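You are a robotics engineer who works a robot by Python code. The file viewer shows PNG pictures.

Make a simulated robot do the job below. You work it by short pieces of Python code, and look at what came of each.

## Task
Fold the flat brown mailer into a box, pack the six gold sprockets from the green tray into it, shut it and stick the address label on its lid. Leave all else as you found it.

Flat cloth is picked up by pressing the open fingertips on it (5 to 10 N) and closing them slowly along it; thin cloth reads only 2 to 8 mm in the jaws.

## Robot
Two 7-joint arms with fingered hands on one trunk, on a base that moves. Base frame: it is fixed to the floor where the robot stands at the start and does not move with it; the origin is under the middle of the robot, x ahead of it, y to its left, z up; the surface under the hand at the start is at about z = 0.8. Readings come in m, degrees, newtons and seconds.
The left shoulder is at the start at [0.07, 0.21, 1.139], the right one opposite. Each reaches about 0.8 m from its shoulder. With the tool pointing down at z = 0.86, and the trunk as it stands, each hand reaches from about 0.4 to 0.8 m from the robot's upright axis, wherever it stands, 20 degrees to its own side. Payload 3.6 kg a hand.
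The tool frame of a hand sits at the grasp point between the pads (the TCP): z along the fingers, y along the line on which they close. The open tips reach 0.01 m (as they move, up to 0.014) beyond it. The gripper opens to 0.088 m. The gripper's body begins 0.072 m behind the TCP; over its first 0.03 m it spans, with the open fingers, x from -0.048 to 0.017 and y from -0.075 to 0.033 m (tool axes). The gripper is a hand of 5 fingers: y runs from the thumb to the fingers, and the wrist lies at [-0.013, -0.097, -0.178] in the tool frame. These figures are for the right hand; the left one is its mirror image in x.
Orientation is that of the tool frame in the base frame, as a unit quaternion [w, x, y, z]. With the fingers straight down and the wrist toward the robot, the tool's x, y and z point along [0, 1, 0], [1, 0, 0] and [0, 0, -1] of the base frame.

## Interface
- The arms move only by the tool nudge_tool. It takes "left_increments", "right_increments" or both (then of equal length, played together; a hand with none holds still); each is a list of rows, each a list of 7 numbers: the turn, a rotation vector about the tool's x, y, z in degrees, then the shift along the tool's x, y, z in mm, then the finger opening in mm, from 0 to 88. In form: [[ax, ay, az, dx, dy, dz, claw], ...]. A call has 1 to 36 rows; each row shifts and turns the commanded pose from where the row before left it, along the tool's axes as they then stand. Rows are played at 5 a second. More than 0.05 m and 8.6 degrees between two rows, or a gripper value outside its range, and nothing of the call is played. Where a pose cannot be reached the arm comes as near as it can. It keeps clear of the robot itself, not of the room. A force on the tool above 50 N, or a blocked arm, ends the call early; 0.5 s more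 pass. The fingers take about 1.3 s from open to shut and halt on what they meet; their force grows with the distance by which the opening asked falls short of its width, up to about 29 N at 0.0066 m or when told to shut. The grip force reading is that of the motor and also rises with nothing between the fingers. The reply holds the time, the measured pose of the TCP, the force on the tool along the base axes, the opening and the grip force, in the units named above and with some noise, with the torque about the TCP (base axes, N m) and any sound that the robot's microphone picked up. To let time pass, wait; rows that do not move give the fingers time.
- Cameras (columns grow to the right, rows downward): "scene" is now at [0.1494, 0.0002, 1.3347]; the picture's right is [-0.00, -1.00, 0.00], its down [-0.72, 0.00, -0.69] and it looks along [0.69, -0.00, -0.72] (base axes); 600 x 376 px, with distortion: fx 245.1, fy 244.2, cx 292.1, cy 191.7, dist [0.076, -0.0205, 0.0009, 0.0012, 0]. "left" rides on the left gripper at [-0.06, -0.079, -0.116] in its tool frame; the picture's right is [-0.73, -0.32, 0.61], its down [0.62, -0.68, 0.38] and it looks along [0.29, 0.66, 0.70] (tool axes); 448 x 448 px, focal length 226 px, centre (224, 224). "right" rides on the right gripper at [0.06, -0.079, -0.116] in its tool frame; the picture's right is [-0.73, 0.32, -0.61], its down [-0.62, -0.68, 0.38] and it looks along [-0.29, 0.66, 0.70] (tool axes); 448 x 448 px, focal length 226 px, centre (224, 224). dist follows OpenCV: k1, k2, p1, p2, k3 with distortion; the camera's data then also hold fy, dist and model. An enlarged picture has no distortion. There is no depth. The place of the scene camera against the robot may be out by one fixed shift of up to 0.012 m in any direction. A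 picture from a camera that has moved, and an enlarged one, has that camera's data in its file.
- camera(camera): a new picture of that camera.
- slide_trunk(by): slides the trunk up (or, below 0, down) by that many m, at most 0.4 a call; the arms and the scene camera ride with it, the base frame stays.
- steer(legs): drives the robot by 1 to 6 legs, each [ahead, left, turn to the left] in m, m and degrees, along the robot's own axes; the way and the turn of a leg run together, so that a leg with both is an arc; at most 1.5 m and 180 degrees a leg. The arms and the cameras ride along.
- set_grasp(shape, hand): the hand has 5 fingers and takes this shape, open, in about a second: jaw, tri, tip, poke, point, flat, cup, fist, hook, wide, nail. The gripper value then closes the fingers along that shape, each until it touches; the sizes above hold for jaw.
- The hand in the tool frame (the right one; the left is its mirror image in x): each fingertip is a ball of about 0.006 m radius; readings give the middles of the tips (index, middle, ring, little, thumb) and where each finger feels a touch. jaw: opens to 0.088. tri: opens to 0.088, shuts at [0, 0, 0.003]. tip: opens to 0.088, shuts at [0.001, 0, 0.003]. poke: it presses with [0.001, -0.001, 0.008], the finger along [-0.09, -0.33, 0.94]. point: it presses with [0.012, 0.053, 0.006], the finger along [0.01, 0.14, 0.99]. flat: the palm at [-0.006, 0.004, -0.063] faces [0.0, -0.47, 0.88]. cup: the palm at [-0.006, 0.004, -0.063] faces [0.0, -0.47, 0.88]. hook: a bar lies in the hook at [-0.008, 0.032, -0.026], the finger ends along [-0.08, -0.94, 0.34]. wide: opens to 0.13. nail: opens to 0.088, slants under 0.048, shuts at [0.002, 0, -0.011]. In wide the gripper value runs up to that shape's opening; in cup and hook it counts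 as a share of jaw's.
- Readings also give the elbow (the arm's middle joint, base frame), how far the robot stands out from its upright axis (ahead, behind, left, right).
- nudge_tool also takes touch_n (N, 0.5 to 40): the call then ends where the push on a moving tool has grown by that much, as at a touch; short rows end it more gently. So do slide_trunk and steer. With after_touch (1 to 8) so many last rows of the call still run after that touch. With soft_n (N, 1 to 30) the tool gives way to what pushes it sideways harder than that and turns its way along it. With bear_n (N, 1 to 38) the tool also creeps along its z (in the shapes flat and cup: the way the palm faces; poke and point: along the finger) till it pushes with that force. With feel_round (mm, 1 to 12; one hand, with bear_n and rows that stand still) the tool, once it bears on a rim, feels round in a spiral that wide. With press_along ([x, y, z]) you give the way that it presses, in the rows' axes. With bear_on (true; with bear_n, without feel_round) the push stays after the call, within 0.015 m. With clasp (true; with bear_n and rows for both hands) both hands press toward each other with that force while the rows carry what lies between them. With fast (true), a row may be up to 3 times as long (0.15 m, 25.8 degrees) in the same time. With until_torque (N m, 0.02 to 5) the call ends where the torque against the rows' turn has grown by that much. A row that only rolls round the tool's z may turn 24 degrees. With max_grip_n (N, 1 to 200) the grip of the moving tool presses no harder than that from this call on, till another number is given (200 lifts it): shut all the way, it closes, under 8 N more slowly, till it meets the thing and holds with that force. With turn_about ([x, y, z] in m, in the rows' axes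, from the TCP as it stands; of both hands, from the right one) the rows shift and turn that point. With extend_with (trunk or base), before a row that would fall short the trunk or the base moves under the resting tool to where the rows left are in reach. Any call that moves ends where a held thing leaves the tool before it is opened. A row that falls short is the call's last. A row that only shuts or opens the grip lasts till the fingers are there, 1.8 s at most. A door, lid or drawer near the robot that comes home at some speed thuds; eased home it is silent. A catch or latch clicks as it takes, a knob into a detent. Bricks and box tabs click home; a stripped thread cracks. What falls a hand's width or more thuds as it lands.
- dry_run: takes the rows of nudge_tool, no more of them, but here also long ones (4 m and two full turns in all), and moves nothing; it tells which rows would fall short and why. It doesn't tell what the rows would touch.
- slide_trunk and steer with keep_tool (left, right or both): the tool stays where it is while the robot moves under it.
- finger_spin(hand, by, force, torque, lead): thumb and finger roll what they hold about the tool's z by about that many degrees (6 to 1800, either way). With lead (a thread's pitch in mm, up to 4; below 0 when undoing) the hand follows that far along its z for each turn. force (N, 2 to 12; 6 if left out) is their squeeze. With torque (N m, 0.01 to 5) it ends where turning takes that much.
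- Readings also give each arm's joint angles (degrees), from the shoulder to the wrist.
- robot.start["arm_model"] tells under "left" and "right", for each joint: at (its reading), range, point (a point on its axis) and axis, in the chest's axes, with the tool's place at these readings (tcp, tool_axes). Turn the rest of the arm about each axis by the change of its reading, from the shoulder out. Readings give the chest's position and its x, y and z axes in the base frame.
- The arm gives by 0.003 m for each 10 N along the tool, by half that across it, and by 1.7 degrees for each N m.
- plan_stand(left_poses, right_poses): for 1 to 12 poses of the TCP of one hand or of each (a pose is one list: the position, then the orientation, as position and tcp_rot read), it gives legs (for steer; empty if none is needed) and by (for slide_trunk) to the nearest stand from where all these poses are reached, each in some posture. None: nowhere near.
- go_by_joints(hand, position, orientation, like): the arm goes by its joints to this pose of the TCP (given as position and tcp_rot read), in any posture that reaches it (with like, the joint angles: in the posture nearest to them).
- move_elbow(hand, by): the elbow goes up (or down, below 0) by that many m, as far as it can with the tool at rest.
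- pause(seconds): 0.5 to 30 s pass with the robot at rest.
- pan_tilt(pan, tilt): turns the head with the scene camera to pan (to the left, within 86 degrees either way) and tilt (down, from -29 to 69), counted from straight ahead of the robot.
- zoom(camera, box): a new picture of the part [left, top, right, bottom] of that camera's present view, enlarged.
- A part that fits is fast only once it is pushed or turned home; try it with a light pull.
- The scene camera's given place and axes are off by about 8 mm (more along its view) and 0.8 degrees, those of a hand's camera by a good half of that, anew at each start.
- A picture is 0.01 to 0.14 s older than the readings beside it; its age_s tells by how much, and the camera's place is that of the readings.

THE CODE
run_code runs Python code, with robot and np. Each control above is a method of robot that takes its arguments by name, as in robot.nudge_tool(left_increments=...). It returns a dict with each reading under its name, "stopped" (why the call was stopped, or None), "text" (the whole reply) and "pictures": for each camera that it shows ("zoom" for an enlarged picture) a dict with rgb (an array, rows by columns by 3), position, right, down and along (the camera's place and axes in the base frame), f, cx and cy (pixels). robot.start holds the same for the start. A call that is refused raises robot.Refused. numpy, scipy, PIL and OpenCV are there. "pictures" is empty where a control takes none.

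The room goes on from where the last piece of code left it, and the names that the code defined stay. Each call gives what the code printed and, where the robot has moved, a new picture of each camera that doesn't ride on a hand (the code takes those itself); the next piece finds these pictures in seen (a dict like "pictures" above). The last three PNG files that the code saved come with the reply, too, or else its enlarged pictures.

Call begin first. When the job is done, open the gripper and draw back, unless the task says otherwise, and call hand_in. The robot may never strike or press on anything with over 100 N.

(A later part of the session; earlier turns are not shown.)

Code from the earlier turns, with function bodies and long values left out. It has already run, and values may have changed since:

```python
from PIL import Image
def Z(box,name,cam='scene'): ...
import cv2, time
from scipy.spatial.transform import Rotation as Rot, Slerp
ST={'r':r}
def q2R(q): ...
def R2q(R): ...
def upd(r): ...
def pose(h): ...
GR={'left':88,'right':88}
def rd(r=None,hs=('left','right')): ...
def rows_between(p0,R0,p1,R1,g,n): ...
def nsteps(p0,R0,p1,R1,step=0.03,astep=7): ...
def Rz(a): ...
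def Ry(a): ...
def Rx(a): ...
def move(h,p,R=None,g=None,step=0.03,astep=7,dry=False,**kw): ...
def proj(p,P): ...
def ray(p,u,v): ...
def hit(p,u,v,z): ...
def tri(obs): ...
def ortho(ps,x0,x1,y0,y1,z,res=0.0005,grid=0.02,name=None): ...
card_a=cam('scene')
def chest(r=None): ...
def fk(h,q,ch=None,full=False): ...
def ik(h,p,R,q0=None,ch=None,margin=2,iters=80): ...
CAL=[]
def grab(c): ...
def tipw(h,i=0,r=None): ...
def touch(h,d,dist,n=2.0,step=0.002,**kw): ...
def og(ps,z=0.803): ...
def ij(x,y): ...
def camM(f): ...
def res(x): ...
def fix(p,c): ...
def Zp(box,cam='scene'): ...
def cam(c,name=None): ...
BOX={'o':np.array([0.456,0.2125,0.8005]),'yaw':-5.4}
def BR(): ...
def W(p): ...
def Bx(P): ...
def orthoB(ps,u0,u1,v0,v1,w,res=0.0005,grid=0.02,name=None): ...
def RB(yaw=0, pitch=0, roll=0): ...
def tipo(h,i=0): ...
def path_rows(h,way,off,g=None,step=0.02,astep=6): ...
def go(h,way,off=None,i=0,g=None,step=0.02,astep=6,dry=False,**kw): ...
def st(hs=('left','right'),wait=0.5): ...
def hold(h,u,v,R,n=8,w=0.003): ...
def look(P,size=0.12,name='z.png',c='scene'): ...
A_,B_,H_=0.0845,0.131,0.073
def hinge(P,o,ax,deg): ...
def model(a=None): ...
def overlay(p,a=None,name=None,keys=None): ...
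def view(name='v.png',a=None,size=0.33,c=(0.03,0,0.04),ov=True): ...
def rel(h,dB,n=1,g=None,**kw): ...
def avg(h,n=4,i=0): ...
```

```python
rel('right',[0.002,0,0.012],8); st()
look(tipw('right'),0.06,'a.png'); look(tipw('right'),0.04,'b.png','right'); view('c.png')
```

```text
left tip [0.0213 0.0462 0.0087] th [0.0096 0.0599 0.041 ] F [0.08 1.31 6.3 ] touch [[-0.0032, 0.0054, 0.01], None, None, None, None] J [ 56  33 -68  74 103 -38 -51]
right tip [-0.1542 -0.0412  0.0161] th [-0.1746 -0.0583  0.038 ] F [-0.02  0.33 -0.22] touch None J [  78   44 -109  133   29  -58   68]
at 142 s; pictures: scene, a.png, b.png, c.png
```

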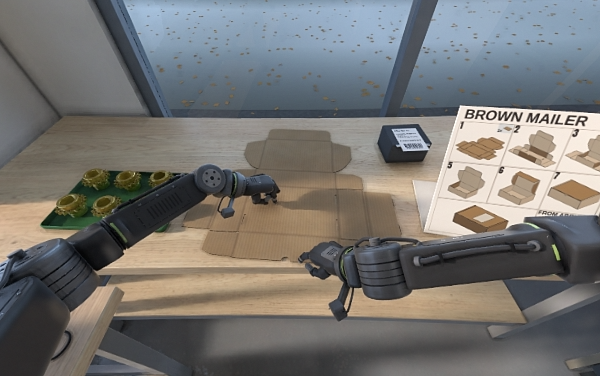

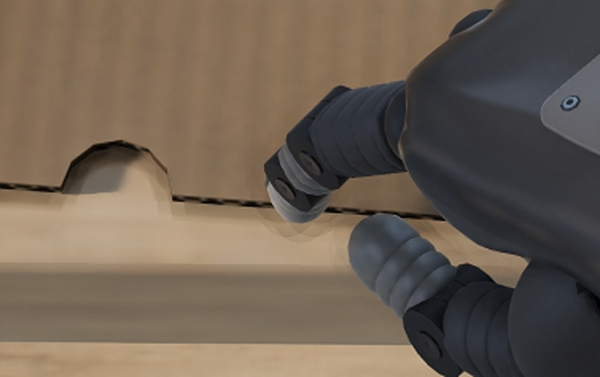

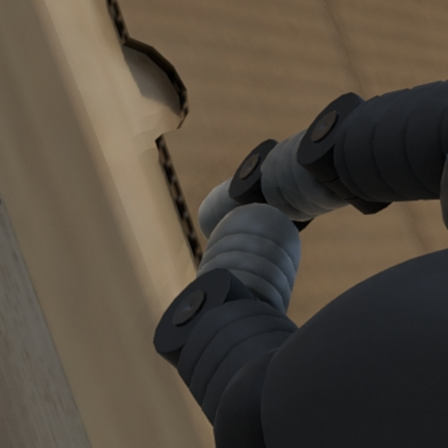

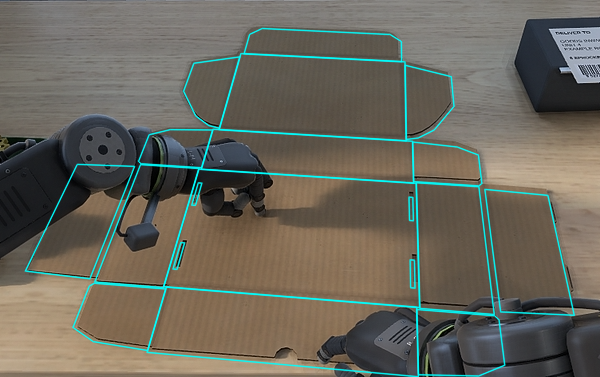

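```python
go('right',[(W([-0.155,-0.05,0.10]),RB(45)),(W([-0.10,-0.08,0.16]),RB(80))])
upd(robot.set_grasp(shape='nail',hand='right'))
ims=[]
for g in (60,44,30,15,0):
    rel('right',[0,0,0],4,g=g); st(['right']); print(g,ST['r']['right_opening'],ST['r']['right_fingertips'])
    ims.append(look(pose('right')[0]+[0,0,0.015],0.055,None)['rgb'])
ims.append(cv2.resize(look(pose('right')[0]+[0,0,0.01],0.035,None,'right')['rgb'],(600,377)))
Image.fromarray(np.vstack([np.hstack(ims[:2]),np.hstack(ims[2:4]),np.hstack(ims[4:])])).save('a.png')
```

```text
right tip [-0.0937 -0.0983  0.1646] th [-0.1058 -0.1694  0.1663] F [ 0.12  0.08 -0.35] touch None J [ 97  54 -99 114 104 -50 -19]
60 0.0604 [[0.0008, 0.0363, -0.0033], [-0.0069, -0.0031, -0.0395], [-0.0208, -0.0062, -0.0457], [-0.0308, -0.0072, -0.0519], [-0.0001, -0.0358, -0.0052]]
right tip [-0.0958 -0.106   0.1723] th [-0.1048 -0.1626  0.1733] F [ 0.8  -0.11  0.17] touch None J [ 97  54 -99 114 104 -50 -19]
44 0.0439 [[0.0014, 0.0284, -0.011], [-0.0069, -0.0031, -0.0395], [-0.0215, -0.0061, -0.0466], [-0.0305, -0.0068, -0.052], [0.0001, -0.0289, -0.0122]]
right tip [-0.0968 -0.1126  0.1718] th [-0.1046 -0.1559  0.1724] F [0.72 0.29 0.52] touch None J [ 97  54 -99 114 104 -50 -19]
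30 0.0308 [[0.0013, 0.0217, -0.0106], [-0.0069, -0.0031, -0.0395], [-0.0215, -0.0061, -0.0466], [-0.0305, -0.0068, -0.052], [0.0012, -0.0223, -0.0112]]
right tip [-0.0991 -0.1205  0.1709] th [-0.1041 -0.1478  0.1716] F [-0.29 -0.02  0.21] touch None J [ 97  54 -99 114 104 -50 -19]
15 0.015 [[0.0021, 0.0136, -0.0097], [-0.0069, -0.0031, -0.0395], [-0.021, -0.0061, -0.0462], [-0.0297, -0.0066, -0.0526], [0.0022, -0.0142, -0.0104]]
right tip [-0.1031 -0.1314  0.173 ] th [-0.1027 -0.1383  0.1728] F [-0.19 -0.2   0.22] touch None J [ 97  54 -99 114 104 -50 -19]
0 0.0 [[0.0041, 0.0022, -0.0118], [-0.0079, -0.0027, -0.0481], [-0.021, -0.0051, -0.0543], [-0.0315, -0.0046, -0.0582], [0.0025, -0.0045, -0.0116]]
at 159 s; pictures: scene, a.png
```

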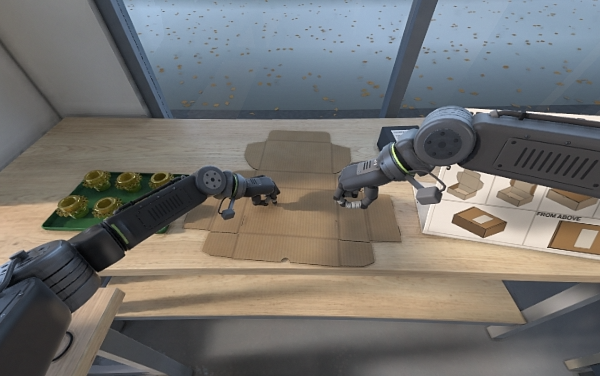

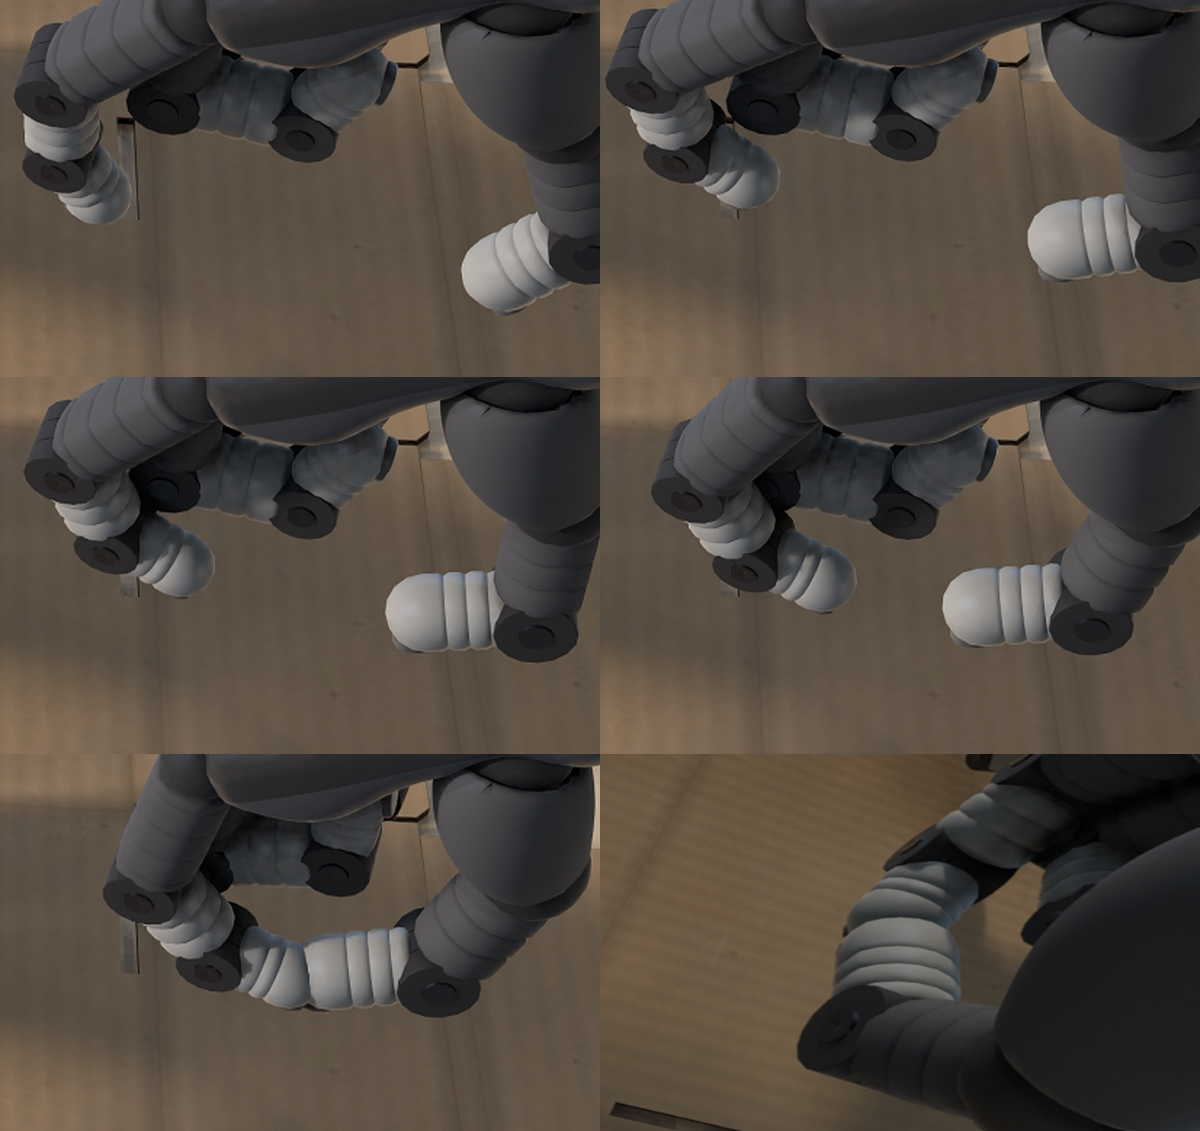

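```python
def slots(show=None,which=((1,1),(1,-1),(-1,1),(-1,-1)),update=True):
    A=[];Bq=[];ims=[]
    for su,sv in which:
        c=np.array([su*0.0445,sv*0.1245,0.002]); p=look(W(c),0.07,None)
        o=orthoB(p,c[0]-0.03,c[0]+0.03,c[1]-0.015,c[1]+0.015,0.002,0.00025,grid=0)
        g=cv2.GaussianBlur(o.astype(np.float32).sum(2),(0,0),1); g=np.log(g+20)
        T=np.ones((140+24,18+24),np.float32); T[12:-12,12:-12]=0
        cc=cv2.matchTemplate(g,T,cv2.TM_CCOEFF_NORMED); k=np.unravel_index(cc.argmax(),cc.shape)
        i,j=k[0]+T.shape[0]/2,k[1]+T.shape[1]/2
        m=np.array([c[0]+0.03-i*0.00025,c[1]+0.015-j*0.00025]); ims.append(o)
        if cc.max()>0.5: A.append(c[:2]); Bq.append(m)
        print((su,sv),round(float(cc.max()),2),np.round((m-c[:2])*1000,1),end='; ')
    if show: Image.fromarray(np.hstack(ims)).save(show)
    if len(A)>=2 and update: fitbox(A,Bq)
def fitbox(A,Bq):
    A=np.array(A)[:,:2];Bq=np.array(Bq)[:,:2];a=A-A.mean(0);b=Bq-Bq.mean(0)
    th=np.degrees(np.arctan2((a[:,0]*b[:,1]-a[:,1]*b[:,0]).sum(),(a*b).sum())); t=Bq.mean(0)-Rz(th)[:2,:2]@A.mean(0)
    resid=Bq-(A@Rz(th)[:2,:2].T+t)
    BOX['o']=W([*t,0]); BOX['yaw']+=th; print('\nBOX',BOX,'shift',np.round(t*1000,1),round(th,2),'resid',np.round(np.abs(resid).max()*1000,1))
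upd(robot.set_grasp(shape='poke',hand='right')); GR['right']=0
go('left',[(tipw('left')+[0,0,0.03],None),(W([0,0.2,0.18]),None)])
go('right',[(W([-0.05,-0.2,0.22]),RB(45,10))])
slots('a.png'); view('b.png')
f=cam('scene'); p=look(np.array([0.29,0.2,0.8]),0.3,None); ortho(p,0.25,0.36,0.0,0.42,0.8005,0.0004,0.01,'c.png');
```

```text
(1, 1) 0.8 [ 4.5 -0.5]; (1, -1) 0.66 [ 8.2 -1.5]; (-1, 1) 0.86 [ 3.8 -2.2]; (-1, -1) 0.76 [2.8 9. ]; 
BOX {'o': array([0.4587, 0.2114, 0.8005]), 'yaw': np.float64(-5.43907058817993)} shift [4.8 1.2] -0.04 resid 7.8
at 168 s; pictures: scene, a.png, b.png, c.png
```

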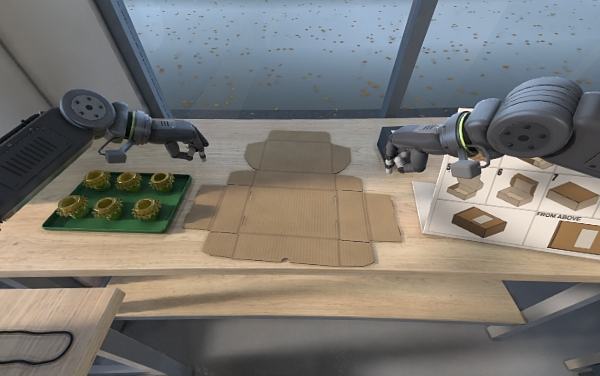

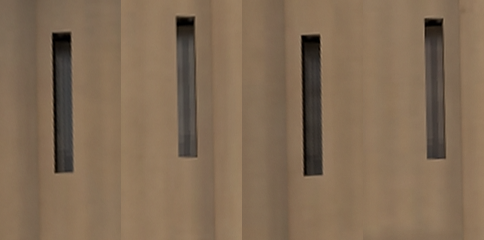

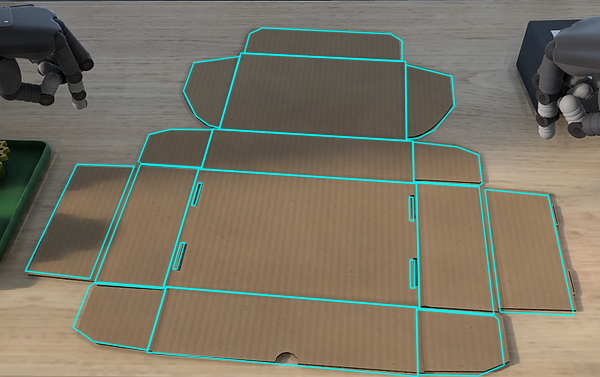

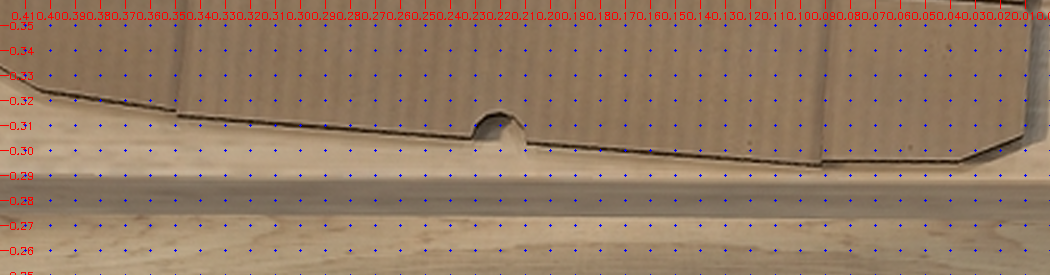

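```python
def slots(show=None,which=((1,1),(1,-1),(-1,1),(-1,-1)),update=True):
    A=[];Bq=[];ims=[]
    for su,sv in which:
        c=np.array([su*0.0445,sv*0.1245,0.002]); p=look(W(c),0.09,None)
        o=orthoB(p,c[0]-0.034,c[0]+0.034,c[1]-0.018,c[1]+0.018,0.002,0.00025,grid=0)
        g=o[...,0].astype(np.float32); g[g==0]=np.median(g); g=np.log(cv2.GaussianBlur(g,(0,0),1)+10)
        T=np.ones((140+24,18+24),np.float32); T[12:-12,12:-12]=0
        cc=cv2.matchTemplate(g,T,cv2.TM_CCOEFF_NORMED); k=np.unravel_index(cc.argmax(),cc.shape)
        i,j=k[0]+T.shape[0]/2,k[1]+T.shape[1]/2
        m=np.array([c[0]+0.034-i*0.00025,c[1]+0.018-j*0.00025]); ims.append(o)
        if cc.max()>0.65: A.append(c[:2]); Bq.append(m)
        print((su,sv),round(float(cc.max()),2),np.round((m-c[:2])*1000,1),end='; ')
    if show: Image.fromarray(np.hstack(ims)).save(show)
    if len(A)>=2 and update: fitbox(A,Bq)
slots()
s_now=cam('scene'); s_old=fix(robot.start['pictures']['scene'],'scene'); s_cal=fix(CAL[-1]['full'],'scene')
print('TL',tri([(s_old,376,152),(s_cal,459,106),(fix(card_a,'scene'),421,112)]))
print('BL',hit(s_now,423,233,0.803),'bottom',hit(s_now,598,255,0.803))
def go2(wl,wr,offl=None,offr=None,step=0.02,astep=6,dry=False,**kw):
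    # same number of waypoints; each segment is played together
    offs={'left':tipo('left') if offl is None else np.array(offl),'right':tipo('right') if offr is None else np.array(offr)}
    rows={'left':[],'right':[]}; cur={}
    for h in rows: p0,R0=pose(h); cur[h]=(p0+R0@offs[h],R0)
    for a,b in zip(wl,wr):
        seg={}
        for h,w in(('left',a),('right',b)):
            seg[h]=(np.array(w[0],float) if w[0] is not None else cur[h][0],w[1] if w[1] is not None else cur[h][1],w[2] if len(w)>2 else GR[h])
        n=max(nsteps(*cur[h],*seg[h][:2],step,astep) for h in rows)
        for h in rows:
            t0,R0=cur[h]; t1,R1,gg=seg[h]; off=offs[h]; rv=Rot.from_matrix(R0.T@R1).as_rotvec(); pa,Ra=t0-R0@off,R0
            for k in range(1,n+1):
                Rb=R0@Rot.from_rotvec(rv*k/n).as_matrix(); pb=t0+(t1-t0)*k/n-Rb@off
                rows[h]+=rows_between(pa,Ra,pb,Rb,gg,1); pa,Ra=pb,Rb
            cur[h]=(t1,R1)
    if dry: print(robot.dry_run(left_increments=rows['left'][:36],right_increments=rows['right'][:36])['text']); return
    for h in rows: GR[h]=rows[h][-1][6]
    for k in range(0,len(rows['left']),36):
        r=upd(robot.nudge_tool(left_increments=rows['left'][k:k+36],right_increments=rows['right'][k:k+36],**kw))
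        if r['stopped']: print('STOP',r['stopped']); break
    for l in r['text'].split('\n'):
        if 'short' in l or 'sound' in l or 'heard' in l: print('!!',l)
    return r
go2([(W([0.03,0.08,0.06]),RB(-55,19)),(W([0.03,0.08,0.014]),None)],[(W([0.03,-0.08,0.06]),RB(55,19)),(W([0.03,-0.08,0.014]),None)])
for h in('left','right'):
    touch(h,[0,0,-1],0.012,2.5,step=0.001); rel(h,[0,0,-0.0012],2)
st()
```

```text
(1, 1) 0.86 [-0.5 -1.8]; (1, -1) 0.77 [ 3.8 -2.5]; (-1, 1) 0.9 [-1.3 -3.5]; (-1, -1) 0.79 [ 3.  -4.3]; 
BOX {'o': array([0.4597, 0.2083, 0.8005]), 'yaw': np.float64(-4.447981978308484)} shift [ 1.3 -3. ] 0.99 resid 0.5
TL (array([ 0.5278, -0.1475,  1.0668]), [0.0015079548293699843, 0.0005444474218566119, 0.0018431164796898056])
BL [ 0.3858 -0.1268  0.803 ] bottom [ 0.3324 -0.4876  0.803 ]
left tip [0.0305 0.0813 0.0071] th [0.0195 0.0922 0.04  ] F [-0.18  0.36  0.74] touch [[-0.0024, -0.0016, 0.0067], None, None, None, None] J [ 55  35 -68  73 102 -36 -48]
right tip [ 0.03   -0.0808  0.0063] th [ 0.0191 -0.09    0.0404] F [ 0.13 -0.21  0.89] touch [[0.0034, -0.0024, 0.0071], None, None, None, None] J [  77   38 -106   84   83   -9   -2]
at 178 s; pictures: scene, 287_zoom.png, 289_zoom.png, 291_zoom.png
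```

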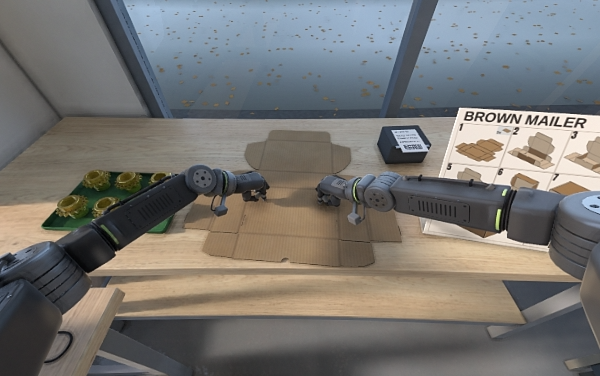

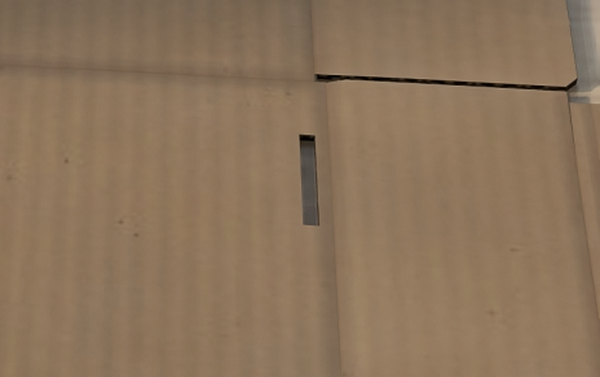

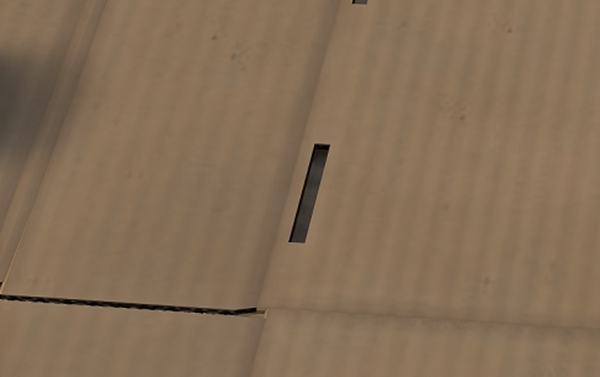

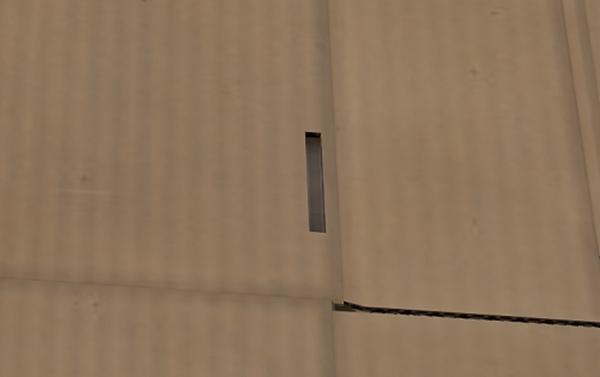

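```python
cBL=np.array([0.386,-0.127,0.80]); cTL=np.array([0.528,-0.148,1.067]); cd=np.array([-0.146,-0.989,0])
CARD=np.array([cBL+a*(cTL-cBL)+b*cd for a in np.linspace(0,1,16) for b in np.linspace(0,0.45,22)])
def boxpts(lo,hi,d=0.02):
    g=[np.linspace(l,h,max(2,int((h-l)/d)+1)) for l,h in zip(lo,hi)]; return np.stack(np.meshgrid(*g),-1).reshape(-1,3)
OBST={'card':CARD,'tray':boxpts([0.39,0.55,0.85],[0.6,0.85,0.86]),'disp':boxpts([0.66,-0.22,0.8],[0.80,-0.10,0.875]),
      'bench':boxpts([-0.4,0.52,0.79],[0.2,1.0,0.81],0.03),'table':boxpts([0.288,-0.5,0.799],[0.9,0.9,0.8],0.02)}
def segd(P,a,b):
    ab=b-a; t=np.clip((P-a)@ab/max(ab@ab,1e-12),0,1); return np.linalg.norm(P-a-t[:,None]*ab,axis=1).min()
def caps(h,q,ch=None):
    P,R,pts,axs=fk(h,q,ch,True); s=1 if h=='right' else -1; T=lambda x,y,z:P+R@np.array([s*x,y,z])
    return {'upper':(pts[1],pts[3],0.065),'fore':(pts[3],pts[5],0.052),'wrist':(pts[5],T(-.013,-.05,-.118),0.042),
            'palm':(T(-.013,-.05,-.118),T(-.013,.012,-.075),0.028),'cam':(T(.05,-.079,-.116),T(.06,-.085,-.122),0.02)}
def clear(h,q=None,ch=None):
    q=ST['r'][h+'_joint angles'] if q is None else q; out=[]
    for n,(a,b,rad) in caps(h,q,ch).items():
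        for o,P in OBST.items(): out.append((round(float(segd(P,a,b)-rad),3),n,o))
    return sorted(out)[:3]
print(clear('left'),clear('right'))
for h in('left','right'): rel(h,[0,0,-0.002],2)
st()
tl,tr=Bx(tipw('left')),Bx(tipw('right'))
new_o=np.array([0.414,0.208,0.8005])
pl,Rl=pose('left'); pr,Rr=pose('right')
go2([(new_o+tl,Rz(4.4)@Rl)],[(new_o+tr,Rz(4.4)@Rr)],step=0.004); st()
BOX['o']=new_o; BOX['yaw']=0.0
view('a.png')
```

```text
[(0.06, 'palm', 'table'), (0.067, 'wrist', 'table'), (0.076, 'cam', 'table')] [(0.059, 'palm', 'table'), (0.066, 'wrist', 'table'), (0.076, 'cam', 'table')]
left tip [0.0288 0.0805 0.0069] th [0.0183 0.0906 0.0399] F [ 1.61 -1.06  3.52] touch [[-0.0021, 0.0014, 0.0076], None, None, None, None] J [ 55  35 -67  72 102 -36 -49]
right tip [ 0.0299 -0.0805  0.0072] th [ 0.0184 -0.0907  0.0414] F [-0.32 -2.01  5.69] touch [[0.0045, 0.0026, 0.008], None, None, None, None] J [  76   38 -106   84   82   -9   -2]
left tip [-0.0188  0.0785  0.0076] th [-0.0331  0.0899  0.0402] F [ 1.95 -0.02  3.97] touch [[-0.0017, 0.0038, 0.0087], None, None, None, None] J [ 53  45 -72  91  85 -27 -25]
right tip [-0.0057 -0.0796  0.0057] th [-0.0185 -0.0918  0.0399] F [ 1.1  -0.81  3.84] touch [[0.0021, 0.0034, 0.0077], None, None, None, None] J [  76   42 -106   92   77   -8    0]
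at 184 s; pictures: scene, a.png
```

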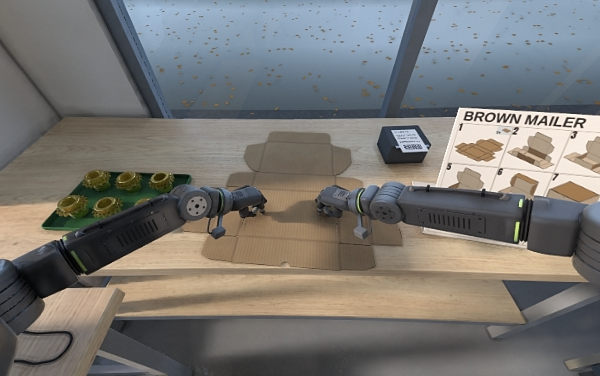

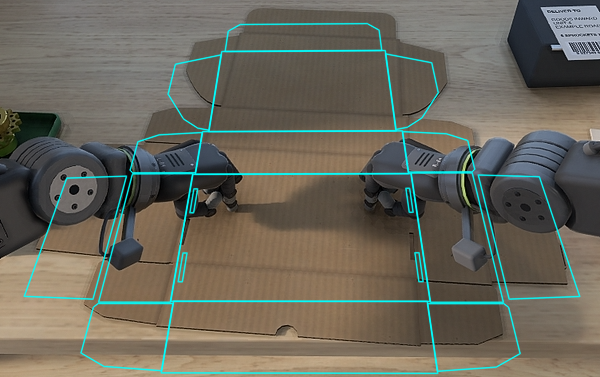

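```python
go2([(tipw('left')+[0,0,0.05],None),(np.array([0.60,0.40,0.90]),RB(-25,10))],[(tipw('right')+[0,0,0.05],None),(np.array([0.58,0.05,0.90]),RB(35,10))])
print(clear('left'),clear('right'))
BOX['o']=np.array([0.452,0.2085,0.8005]); BOX['yaw']=-4.4
slots('b.png'); view('a.png')
```

```text
[(0.143, 'wrist', 'tray'), (0.152, 'palm', 'table'), (0.153, 'palm', 'tray')] [(0.066, 'fore', 'card'), (0.078, 'wrist', 'card'), (0.116, 'palm', 'card')]
(1, 1) 0.87 [-1.8  0.2]; (1, -1) 0.82 [-2.  -0.8]; (-1, 1) 0.91 [-2.5  0.2]; (-1, -1) 0.87 [-2.7 -0.8]; 
BOX {'o': array([0.4497, 0.2084, 0.8005]), 'yaw': np.float64(-4.450779834787381)} shift [-2.2 -0.3] -0.05 resid 0.5
at 187 s; pictures: scene, b.png, a.png
```

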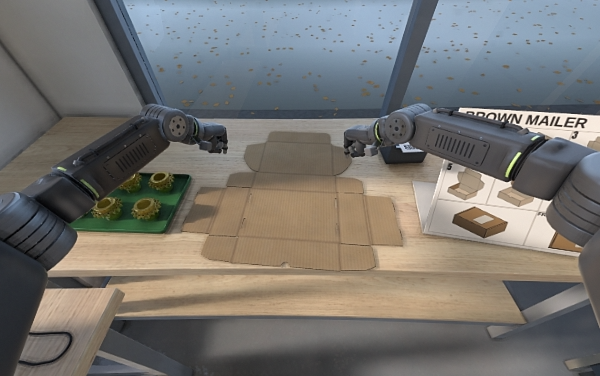

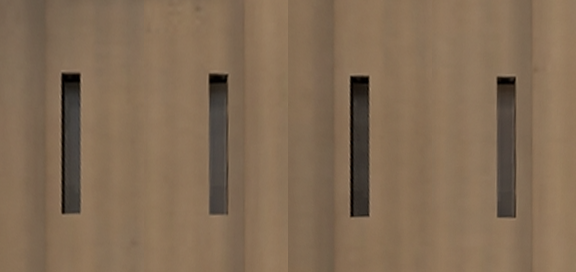

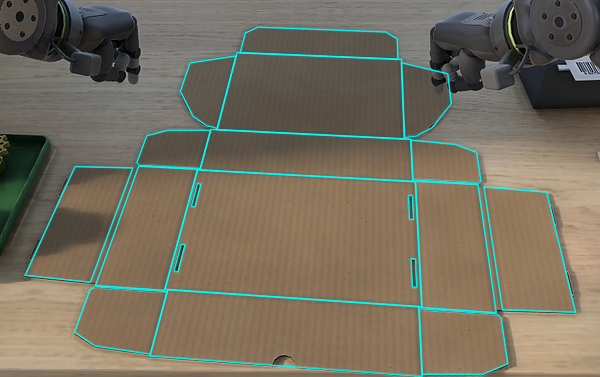

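```python
def plan(h,way,off=None,i=0,q=None,ch=None,verbose=True):
    off=tipo(h,i) if off is None else np.array(off,float)
    q=np.array(ST['r'][h+'_joint angles']) if q is None else q; p0,R0=fk(h,q,ch); t0=p0+R0@off; worst=0; mc=(1,)
    for w in way:
        t1=np.array(w[0],float); R1=w[1] if w[1] is not None else R0; n=nsteps(t0,R0,t1,R1,0.03,10); rv=Rot.from_matrix(R0.T@R1).as_rotvec(); we=0; c=(1,)
        for k in range(1,n+1):
            R=R0@Rot.from_rotvec(rv*k/n).as_matrix(); q,e=ik(h,t0+(t1-t0)*k/n-R@off,R,q,ch); we=max(we,e); c=min(c,clear(h,q,ch)[0])
        if verbose: print(h,np.round(Bx(t1),3),'err %.3f'%we,np.round(q).astype(int),c)
        t0,R0=t1,R1; worst=max(worst,we); mc=min(mc,c)
    return q,worst,mc
wl=[(W([0.168,0.172,0.04]),RB(-20,8)),(W([0.168,0.172,0.012]),None)]; wr=[(W([0.168,-0.172,0.04]),RB(20,8)),(W([0.168,-0.172,0.012]),None)]
plan('left',wl); plan('right',wr)
go2(wl,wr); print(clear('right'))
for h in('left','right'): touch(h,[0,0,-1],0.012,2.0,step=0.001)
st()
new_o=np.array([0.414,0.208,0.8005])
tl,tr=Bx(tipw('left')),Bx(tipw('right'))
a=W([0.1575,0.172,tl[2]]); b=W([0.1575,-0.172,tr[2]])
go2([(a,None),(new_o+[0.1575,0.172,tl[2]],None)],[(b,None),(new_o+[0.1575,-0.172,tr[2]],None)],step=0.003); st()
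BOX['o']=new_o; BOX['yaw']=0.0
view('a.png'); print(clear('right'))
```

```text
left [0.168 0.172 0.04 ] err 0.000 [ 71  17 -69  33  80 -39 -18] (0.091, 'palm', 'table')
left [0.168 0.172 0.012] err 0.000 [ 70  13 -66  24  84 -37 -26] (0.063, 'palm', 'table')
right [ 0.168 -0.172  0.04 ] err 0.000 [  84   27 -108   57   75  -28   29] (0.061, 'fore', 'card')
right [ 0.168 -0.172  0.012] err 0.000 [  81   25 -108   53   75  -25   28] (0.056, 'fore', 'card')
[(0.056, 'fore', 'card'), (0.063, 'palm', 'table'), (0.076, 'wrist', 'card')]
left tip [0.1683 0.1711 0.0054] th [0.1591 0.1707 0.0412] F [-0.48  0.25  1.33] touch [[-0.0043, 0.0027, 0.0088], None, None, None, None] J [ 69  12 -66  23  84 -36 -28]
right tip [ 0.1705 -0.1727  0.0055] th [ 0.161  -0.1718  0.0415] F [-0.32  0.16  0.83] touch [[0.0039, 0.0041, 0.0093], None, None, None, None] J [  80   25 -108   53   75  -24   29]
left tip [0.1064 0.1812 0.0048] th [0.097  0.1808 0.0406] F [ 0.7  -0.27  2.04] touch [[-0.0039, 0.0019, 0.0078], None, None, None, None] J [ 63  33 -72  63  65 -36   5]
right tip [ 0.1327 -0.1616  0.0061] th [ 0.1232 -0.1607  0.0421] F [0.31 0.29 1.48] touch [[0.0035, 0.0021, 0.0083], None, None, None, None] J [  81   31 -107   68   55  -28   48]
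[(0.059, 'palm', 'table'), (0.073, 'fore', 'card'), (0.079, 'wrist', 'table')]
at 199 s; pictures: scene, a.png
```

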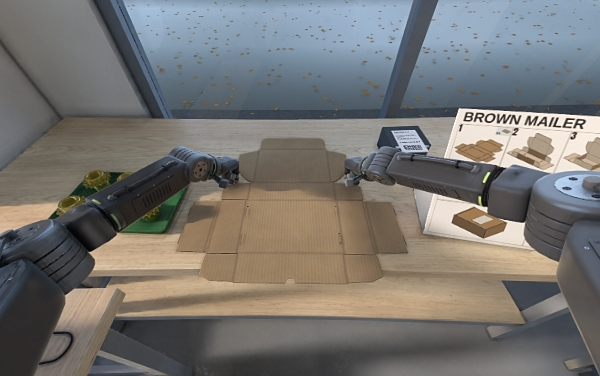

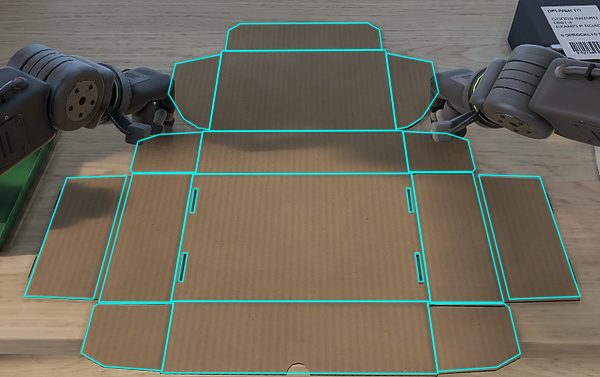

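```python
go2([(tipw('left')+[0.006,0,0.0],None),(tipw('left')+[0.006,0,0.05],None),(W([0.05,0.2,0.18]),RB(-50,8))],[(tipw('right')+[0.006,0,0.0],None),(tipw('right')+[0.006,0,0.05],None),(W([-0.05,-0.15,0.18]),RB(30,8))])
r=upd(robot.steer(legs=[[-0.05,0.0,0]])); print(r['robot x, y, heading'],r['stopped'])
slots()
upd(robot.set_grasp(shape='jaw',hand='left')); GR['left']=88
upd(robot.set_grasp(shape='point',hand='right')); st()
plan('left',[(W([0.02,0.0,0.1]),RB(-80)),(W([0.02,0.0,0.015]),None)],off=[0,0,0])
def arcF(th,rho,v,gap=0.006):
    t=np.radians(th); c=np.array([-A_,v,0.0015]); return W(c+rho*np.array([-np.cos(t),0,np.sin(t)])+(gap+0.0015)*np.array([-np.sin(t),0,-np.cos(t)]))
wr=[(W([-0.22,-0.05,0.08]),RB(30,45)),(W([-0.20,-0.025,-0.018]),None),(W([-0.146,-0.025,-0.018]),None)]+[(arcF(t,0.06,-0.025),None) for t in (0,30,60,90,120)]
plan('right',wr); go('right',wr,dry=True,step=0.04)
```

```text
[-0.1654, 0.1882, 0.4] None
(1, 1) 0.87 [-0.8 -0. ]; (1, -1) 0.88 [-2.5 -1. ]; (-1, 1) 0.9 [-1.8  0.2]; (-1, -1) 0.87 [-3.2 -0.8]; 
BOX {'o': array([0.4119, 0.2076, 0.8005]), 'yaw': np.float64(-0.34815980819491577)} shift [-2.1 -0.4] -0.35 resid 0.6
left tip [0.0317 0.1627 0.1885] th [-0.0282  0.2399  0.1758] F [-0.29  0.31  0.35] touch None J [ 72  56 -64  92  94 -58 -20]
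right tip [-0.0567 -0.1178  0.1898] th [-0.0838 -0.1284  0.2077] F [-0.01  0.17  0.05] touch None J [ 104   61 -106  129   59  -50   52]
left [0.02 0.   0.1 ] err 0.000 [ 73  19 -72  63  95 -66 -44] (0.148, 'palm', 'table')
left [0.02  0.    0.015] err 0.000 [ 66  16 -73  55  94 -59 -52] (0.063, 'palm', 'table')
right [-0.22 -0.05  0.08] err 0.023 [ -3  53 -62 138 -62 -43  85] (0.138, 'palm', 'table')
right [-0.2   -0.025 -0.018] err 0.000 [ -3  41 -63 115 -80 -36 102] (0.107, 'palm', 'table')
right [-0.146 -0.025 -0.018] err 0.000 [  4  39 -61 110 -73 -32 101] (0.053, 'palm', 'table')
right [-0.145 -0.025 -0.006] err 0.000 [  4  40 -61 113 -69 -32  97] (0.053, 'palm', 'table')
right [-0.14  -0.025  0.025] err 0.000 [  7  42 -61 119 -60 -34  89] (0.056, 'palm', 'table')
right [-0.121 -0.025  0.05 ] err 0.000 [ 11  43 -61 121 -51 -35  84] (0.062, 'palm', 'table')
right [-0.092 -0.025  0.062] err 0.000 [ 17  42 -61 119 -44 -35  81] (0.062, 'palm', 'table')
right [-0.061 -0.025  0.057] err 0.000 [ 20  40 -61 113 -42 -31  82] (0.049, 'wrist', 'table')
right hand would fall short: row 3, 4, 5, 6, 7 (row 3: joint 4 at its end (1 is at the shoulder); short by 0.015 m and 2.0 degrees; another posture of the arm reaches the last pose; with extend_with the robot looks for a place from which the rows are in reach)
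right fingertips at the last pose, as now bent (base frame): [[0.351, 0.183, 0.858], [0.295, 0.129, 0.85], [0.297, 0.115, 0.852], [0.3, 0.105, 0.854], [0.319, 0.169, 0.855]]
at 209 s; pictures: scene, 334_zoom.png, 336_zoom.png, 338_zoom.png
```

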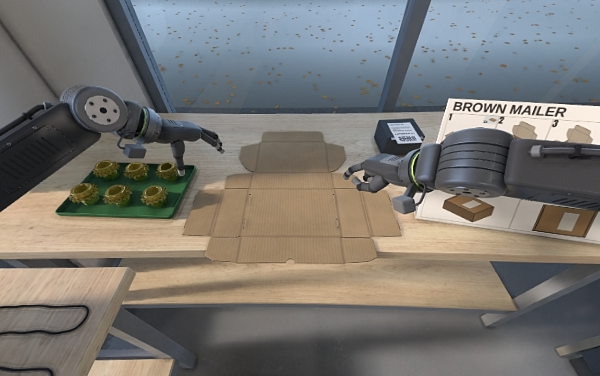

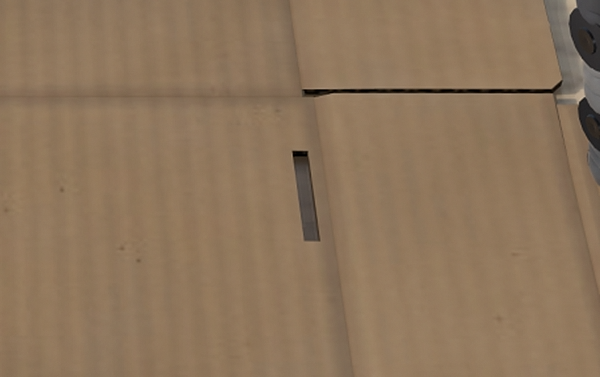

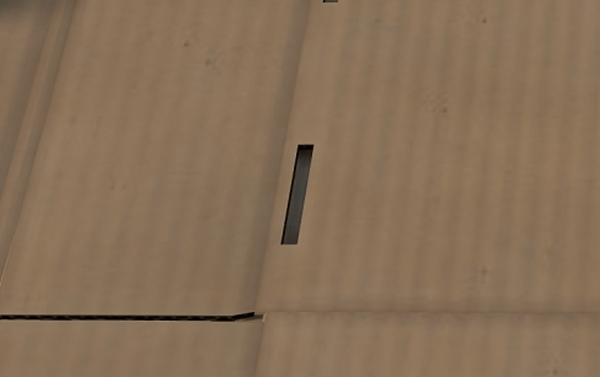

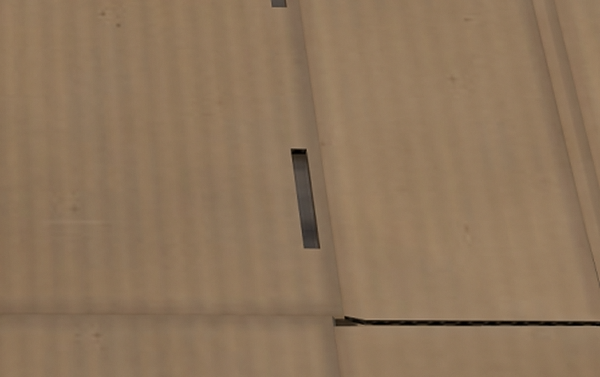

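```python
def holdj(h,u,v,R,n=10,w=0.003,top=0.11):
    way=[(W([u,v,top]),R)] if top else []
    go(h,way+[(W([u,v,w+0.012]),R)],off=[0,0,0])
    down=pose(h)[1].T@np.array([0,0,-1.])
    return upd(robot.nudge_tool(**{h+'_increments':[[0,0,0,0,0,0,GR[h]]]*6},bear_n=n,press_along=[float(a) for a in down],bear_on=True))
holdj('left',0.015,0.0,RB(-80)); st(['left'],1); print(ST['r']['left_fingertips'])
wr=[(W([-0.18,-0.05,0.05]),RB(45,15)),(W([-0.185,-0.03,-0.018]),RB(35,42)),(W([-0.146,-0.025,-0.018]),None)]
plan('right',wr); go('right',wr,dry=True)
view('a.png')
```

```text
left tip [ 0.0194 -0.0486  0.0096] th [0.007  0.0491 0.0085] F [-2.39  1.73 10.13] touch [None, [0.0085, 0.0517, 0.0095], None, None, [0.0001, -0.0509, 0.0069]] J [ 64  17 -72  58  93 -59 -52]
[[-0.0043, 0.0485, 0.0021], [0.0097, 0.0503, 0.0031], [0.0229, 0.0509, 0.001], [0.036, 0.0486, -0.0159], [0.0002, -0.0499, 0.0014]]
right [-0.18 -0.05  0.05] err 0.000 [  72   58 -111  138    4  -43   71] (0.11, 'palm', 'table')
right [-0.185 -0.03  -0.018] err 0.000 [  32   48 -100  116  -67  -50  111] (0.085, 'palm', 'table')
right [-0.146 -0.025 -0.018] err 0.000 [ 36  46 -98 111 -64 -46 113] (0.047, 'palm', 'table')
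every row is in reach
right fingertips at the last pose, as now bent (base frame): [[0.267, 0.185, 0.783], [0.216, 0.127, 0.779], [0.219, 0.113, 0.781], [0.223, 0.103, 0.783], [0.237, 0.169, 0.781]]
at 216 s; pictures: scene, a.png
```

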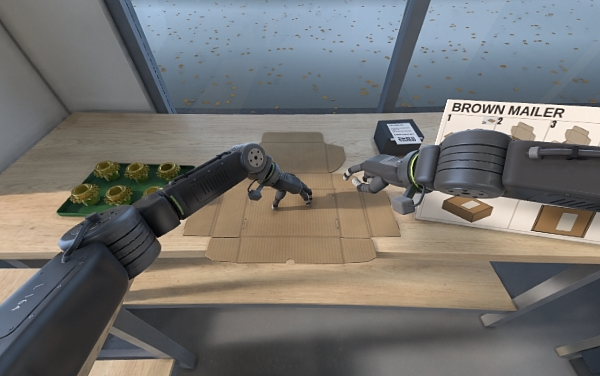

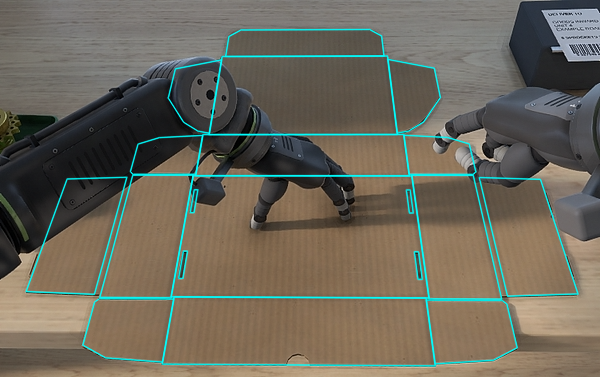

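```python
go('right',wr); st(['right'])
for t in (10,25,40,60):
    go('right',[(arcF(t,0.06,-0.025),None)],step=0.006); print(t,end=' '); st(['right'],1.0)
st(['left'],0)
view('a.png',dict(F=60))
```

```text
right tip [-0.1461 -0.0227 -0.0176] th [-0.1766 -0.0397 -0.0191] F [-1.34 -0.24  0.2 ] touch [[0.0094, 0.0529, -0.0252], None, None, None, None] J [ 36  46 -98 112 -64 -47 112]
10 right tip [-0.1443 -0.0239  0.0066] th [-0.1754 -0.0406  0.0042] F [-2.02  0.5  -2.6 ] touch [[0.0097, 0.0546, -0.0221], None, None, None, None] J [ 37  48 -97 117 -60 -47 108]
25 right tip [-0.1437 -0.0268  0.0185] th [-0.1735 -0.0448  0.0163] F [-4.06 -0.03 -2.83] touch [[0.0097, 0.055, -0.0203], None, None, None, None] J [ 40  49 -98 119 -58 -47 107]
40 right tip [-0.1345 -0.0257  0.0361] th [-0.1658 -0.0441  0.0336] F [-4.01  0.2  -2.76] touch [[0.0092, 0.0554, -0.0221], None, None, None, None] J [ 42  50 -97 121 -54 -47 104]
60 right tip [-0.1202 -0.0244  0.0473] th [-0.1506 -0.0406  0.0457] F [-5.64  0.3  -3.19] touch [[0.0085, 0.0574, -0.0032], None, None, None, None] J [ 44  50 -96 122 -50 -45 102]
left tip [ 0.0208 -0.0481  0.0141] th [0.0081 0.0479 0.0146] F [ 3.45 -0.71 10.71] touch [None, [0.0055, 0.0522, 0.009], None, None, [-0.0028, -0.0527, 0.0069]] J [ 65  17 -72  59  92 -60 -50]
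at 231 s; pictures: scene, a.png
```

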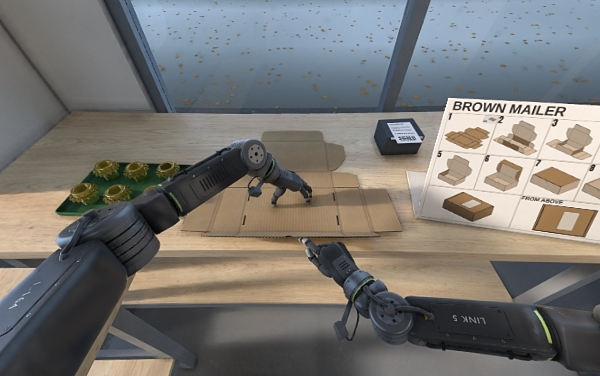

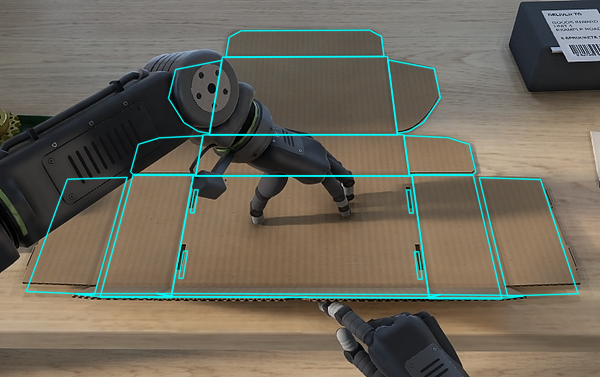

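```python
def bear(h,n,rows=8,dirw=(0,0,-1.)):
    down=pose(h)[1].T@np.array(dirw,float)
    return upd(robot.nudge_tool(**{h+'_increments':[[0,0,0,0,0,0,GR[h]]]*rows},bear_n=n,press_along=[float(a) for a in down],bear_on=True))
bear('left',18); st(wait=1); print(ST['r']['left_fingertips'])
for t in (75,90):
    go('right',[(arcF(t,0.06,-0.025),None)],step=0.006); print(t,end=' '); st(wait=1.0)
view('a.png',dict(F=90))
```

```text
left tip [ 0.0213 -0.0466  0.0088] th [0.0077 0.0486 0.009 ] F [ 0.98  3.43 15.82] touch [None, [0.007, 0.052, 0.0095], None, None, [-0.0039, -0.0506, 0.0072]] J [ 64  17 -71  58  93 -59 -52]
right tip [-0.1198 -0.0245  0.0465] th [-0.1503 -0.0416  0.0453] F [-2.92 -0.76 -4.31] touch [[0.0085, 0.0583, 0.0008], None, None, None, None] J [ 44  50 -96 122 -49 -45 102]
[[-0.0043, 0.0485, 0.0021], [0.0094, 0.05, 0.0036], [0.0229, 0.0509, 0.001], [0.036, 0.0486, -0.0159], [-0.0008, -0.0475, -0.0005]]
75 left tip [ 0.0212 -0.0467  0.0085] th [0.0079 0.0467 0.0075] F [ 0.72  2.89 17.57] touch [None, [0.0074, 0.0515, 0.0087], None, None, [-0.003, -0.0512, 0.0077]] J [ 64  17 -72  58  92 -59 -51]
right tip [-0.1087 -0.0238  0.0594] th [-0.1386 -0.0419  0.0569] F [-3.36  0.76 -3.64] touch [[0.009, 0.0582, 0.0044], None, None, None, None] J [ 46  50 -95 122 -46 -44 101]
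90 left tip [ 0.0213 -0.0465  0.0082] th [0.0095 0.048  0.0084] F [ 0.69  3.4  17.19] touch [None, [0.007, 0.0524, 0.0093], None, None, [-0.0048, -0.0516, 0.008]] J [ 64  17 -71  58  93 -59 -52]
right tip [-0.0909 -0.0238  0.063 ] th [-0.1224 -0.0417  0.0613] F [-3.45  0.78 -1.8 ] touch [[0.009, 0.0593, 0.004], None, None, None, None] J [ 48  50 -95 120 -45 -42 102]
at 241 s; pictures: scene, a.png
```

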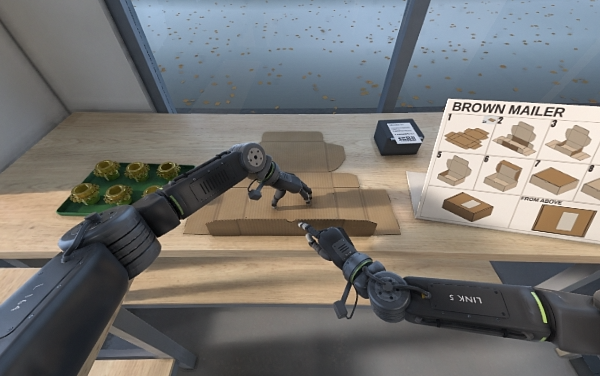

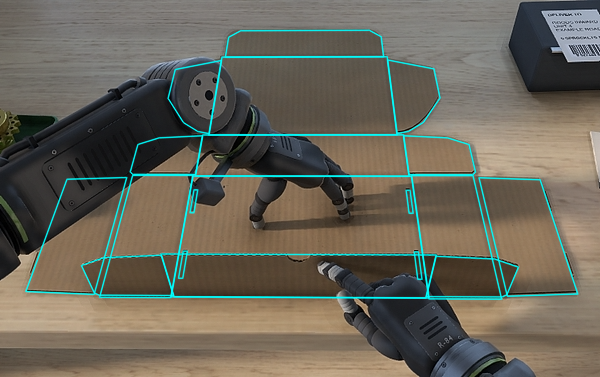

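```python
for t in (103,115):
    go('right',[(arcF(t,0.06,-0.025),None)],step=0.006); print(t,end=' '); st(['right'],wait=1.0)
pa=view('a.png',dict(F=115))
for t in (105,95,85,70,50):
    go('right',[(arcF(t,0.06,-0.025),None)],step=0.006); print(t,end=' '); st(['right'],wait=0.6)
pb=view('b.png',dict(F=90))
```

```text
103 right tip [-0.0778 -0.0279  0.0637] th [-0.1083 -0.044   0.0608] F [-3.18  1.95  0.53] touch [[0.0083, 0.0583, 0.0039], None, None, None, None] J [ 49  49 -94 117 -45 -40 103]
115 right tip [-0.067  -0.0214  0.0591] th [-0.0972 -0.0406  0.0561] F [-2.3  -0.93  1.68] touch [[0.0098, 0.0589, 0.0036], None, None, None, None] J [ 49  47 -93 114 -45 -39 104]
105 right tip [-0.0761 -0.0297  0.0585] th [-0.1059 -0.0451  0.0582] F [-1.49  0.26  0.54] touch [[0.0083, 0.0558, 0.0042], None, None, None, None] J [ 48  49 -93 116 -45 -40 104]
95 right tip [-0.084  -0.0214  0.0632] th [-0.1155 -0.0389  0.0605] F [-1.3   0.12  0.41] touch [[0.0089, 0.0593, 0.0042], None, None, None, None] J [ 49  49 -95 119 -44 -42 102]
85 right tip [-0.0972 -0.0261  0.0593] th [-0.1283 -0.0424  0.0572] F [ 0.08  0.19 -0.21] touch None J [ 47  50 -95 120 -46 -43 102]
70 right tip [-0.1133 -0.0262  0.0549] th [-0.1448 -0.0422  0.0531] F [ 0.07 -0.12  0.06] touch None J [ 45  50 -96 122 -48 -45 102]
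50 right tip [-0.1292 -0.0237  0.0424] th [-0.1606 -0.0397  0.0406] F [ 0.11  0.1  -0.16] touch None J [ 42  50 -96 122 -51 -46 102]
at 258 s; pictures: scene, a.png, b.png
```

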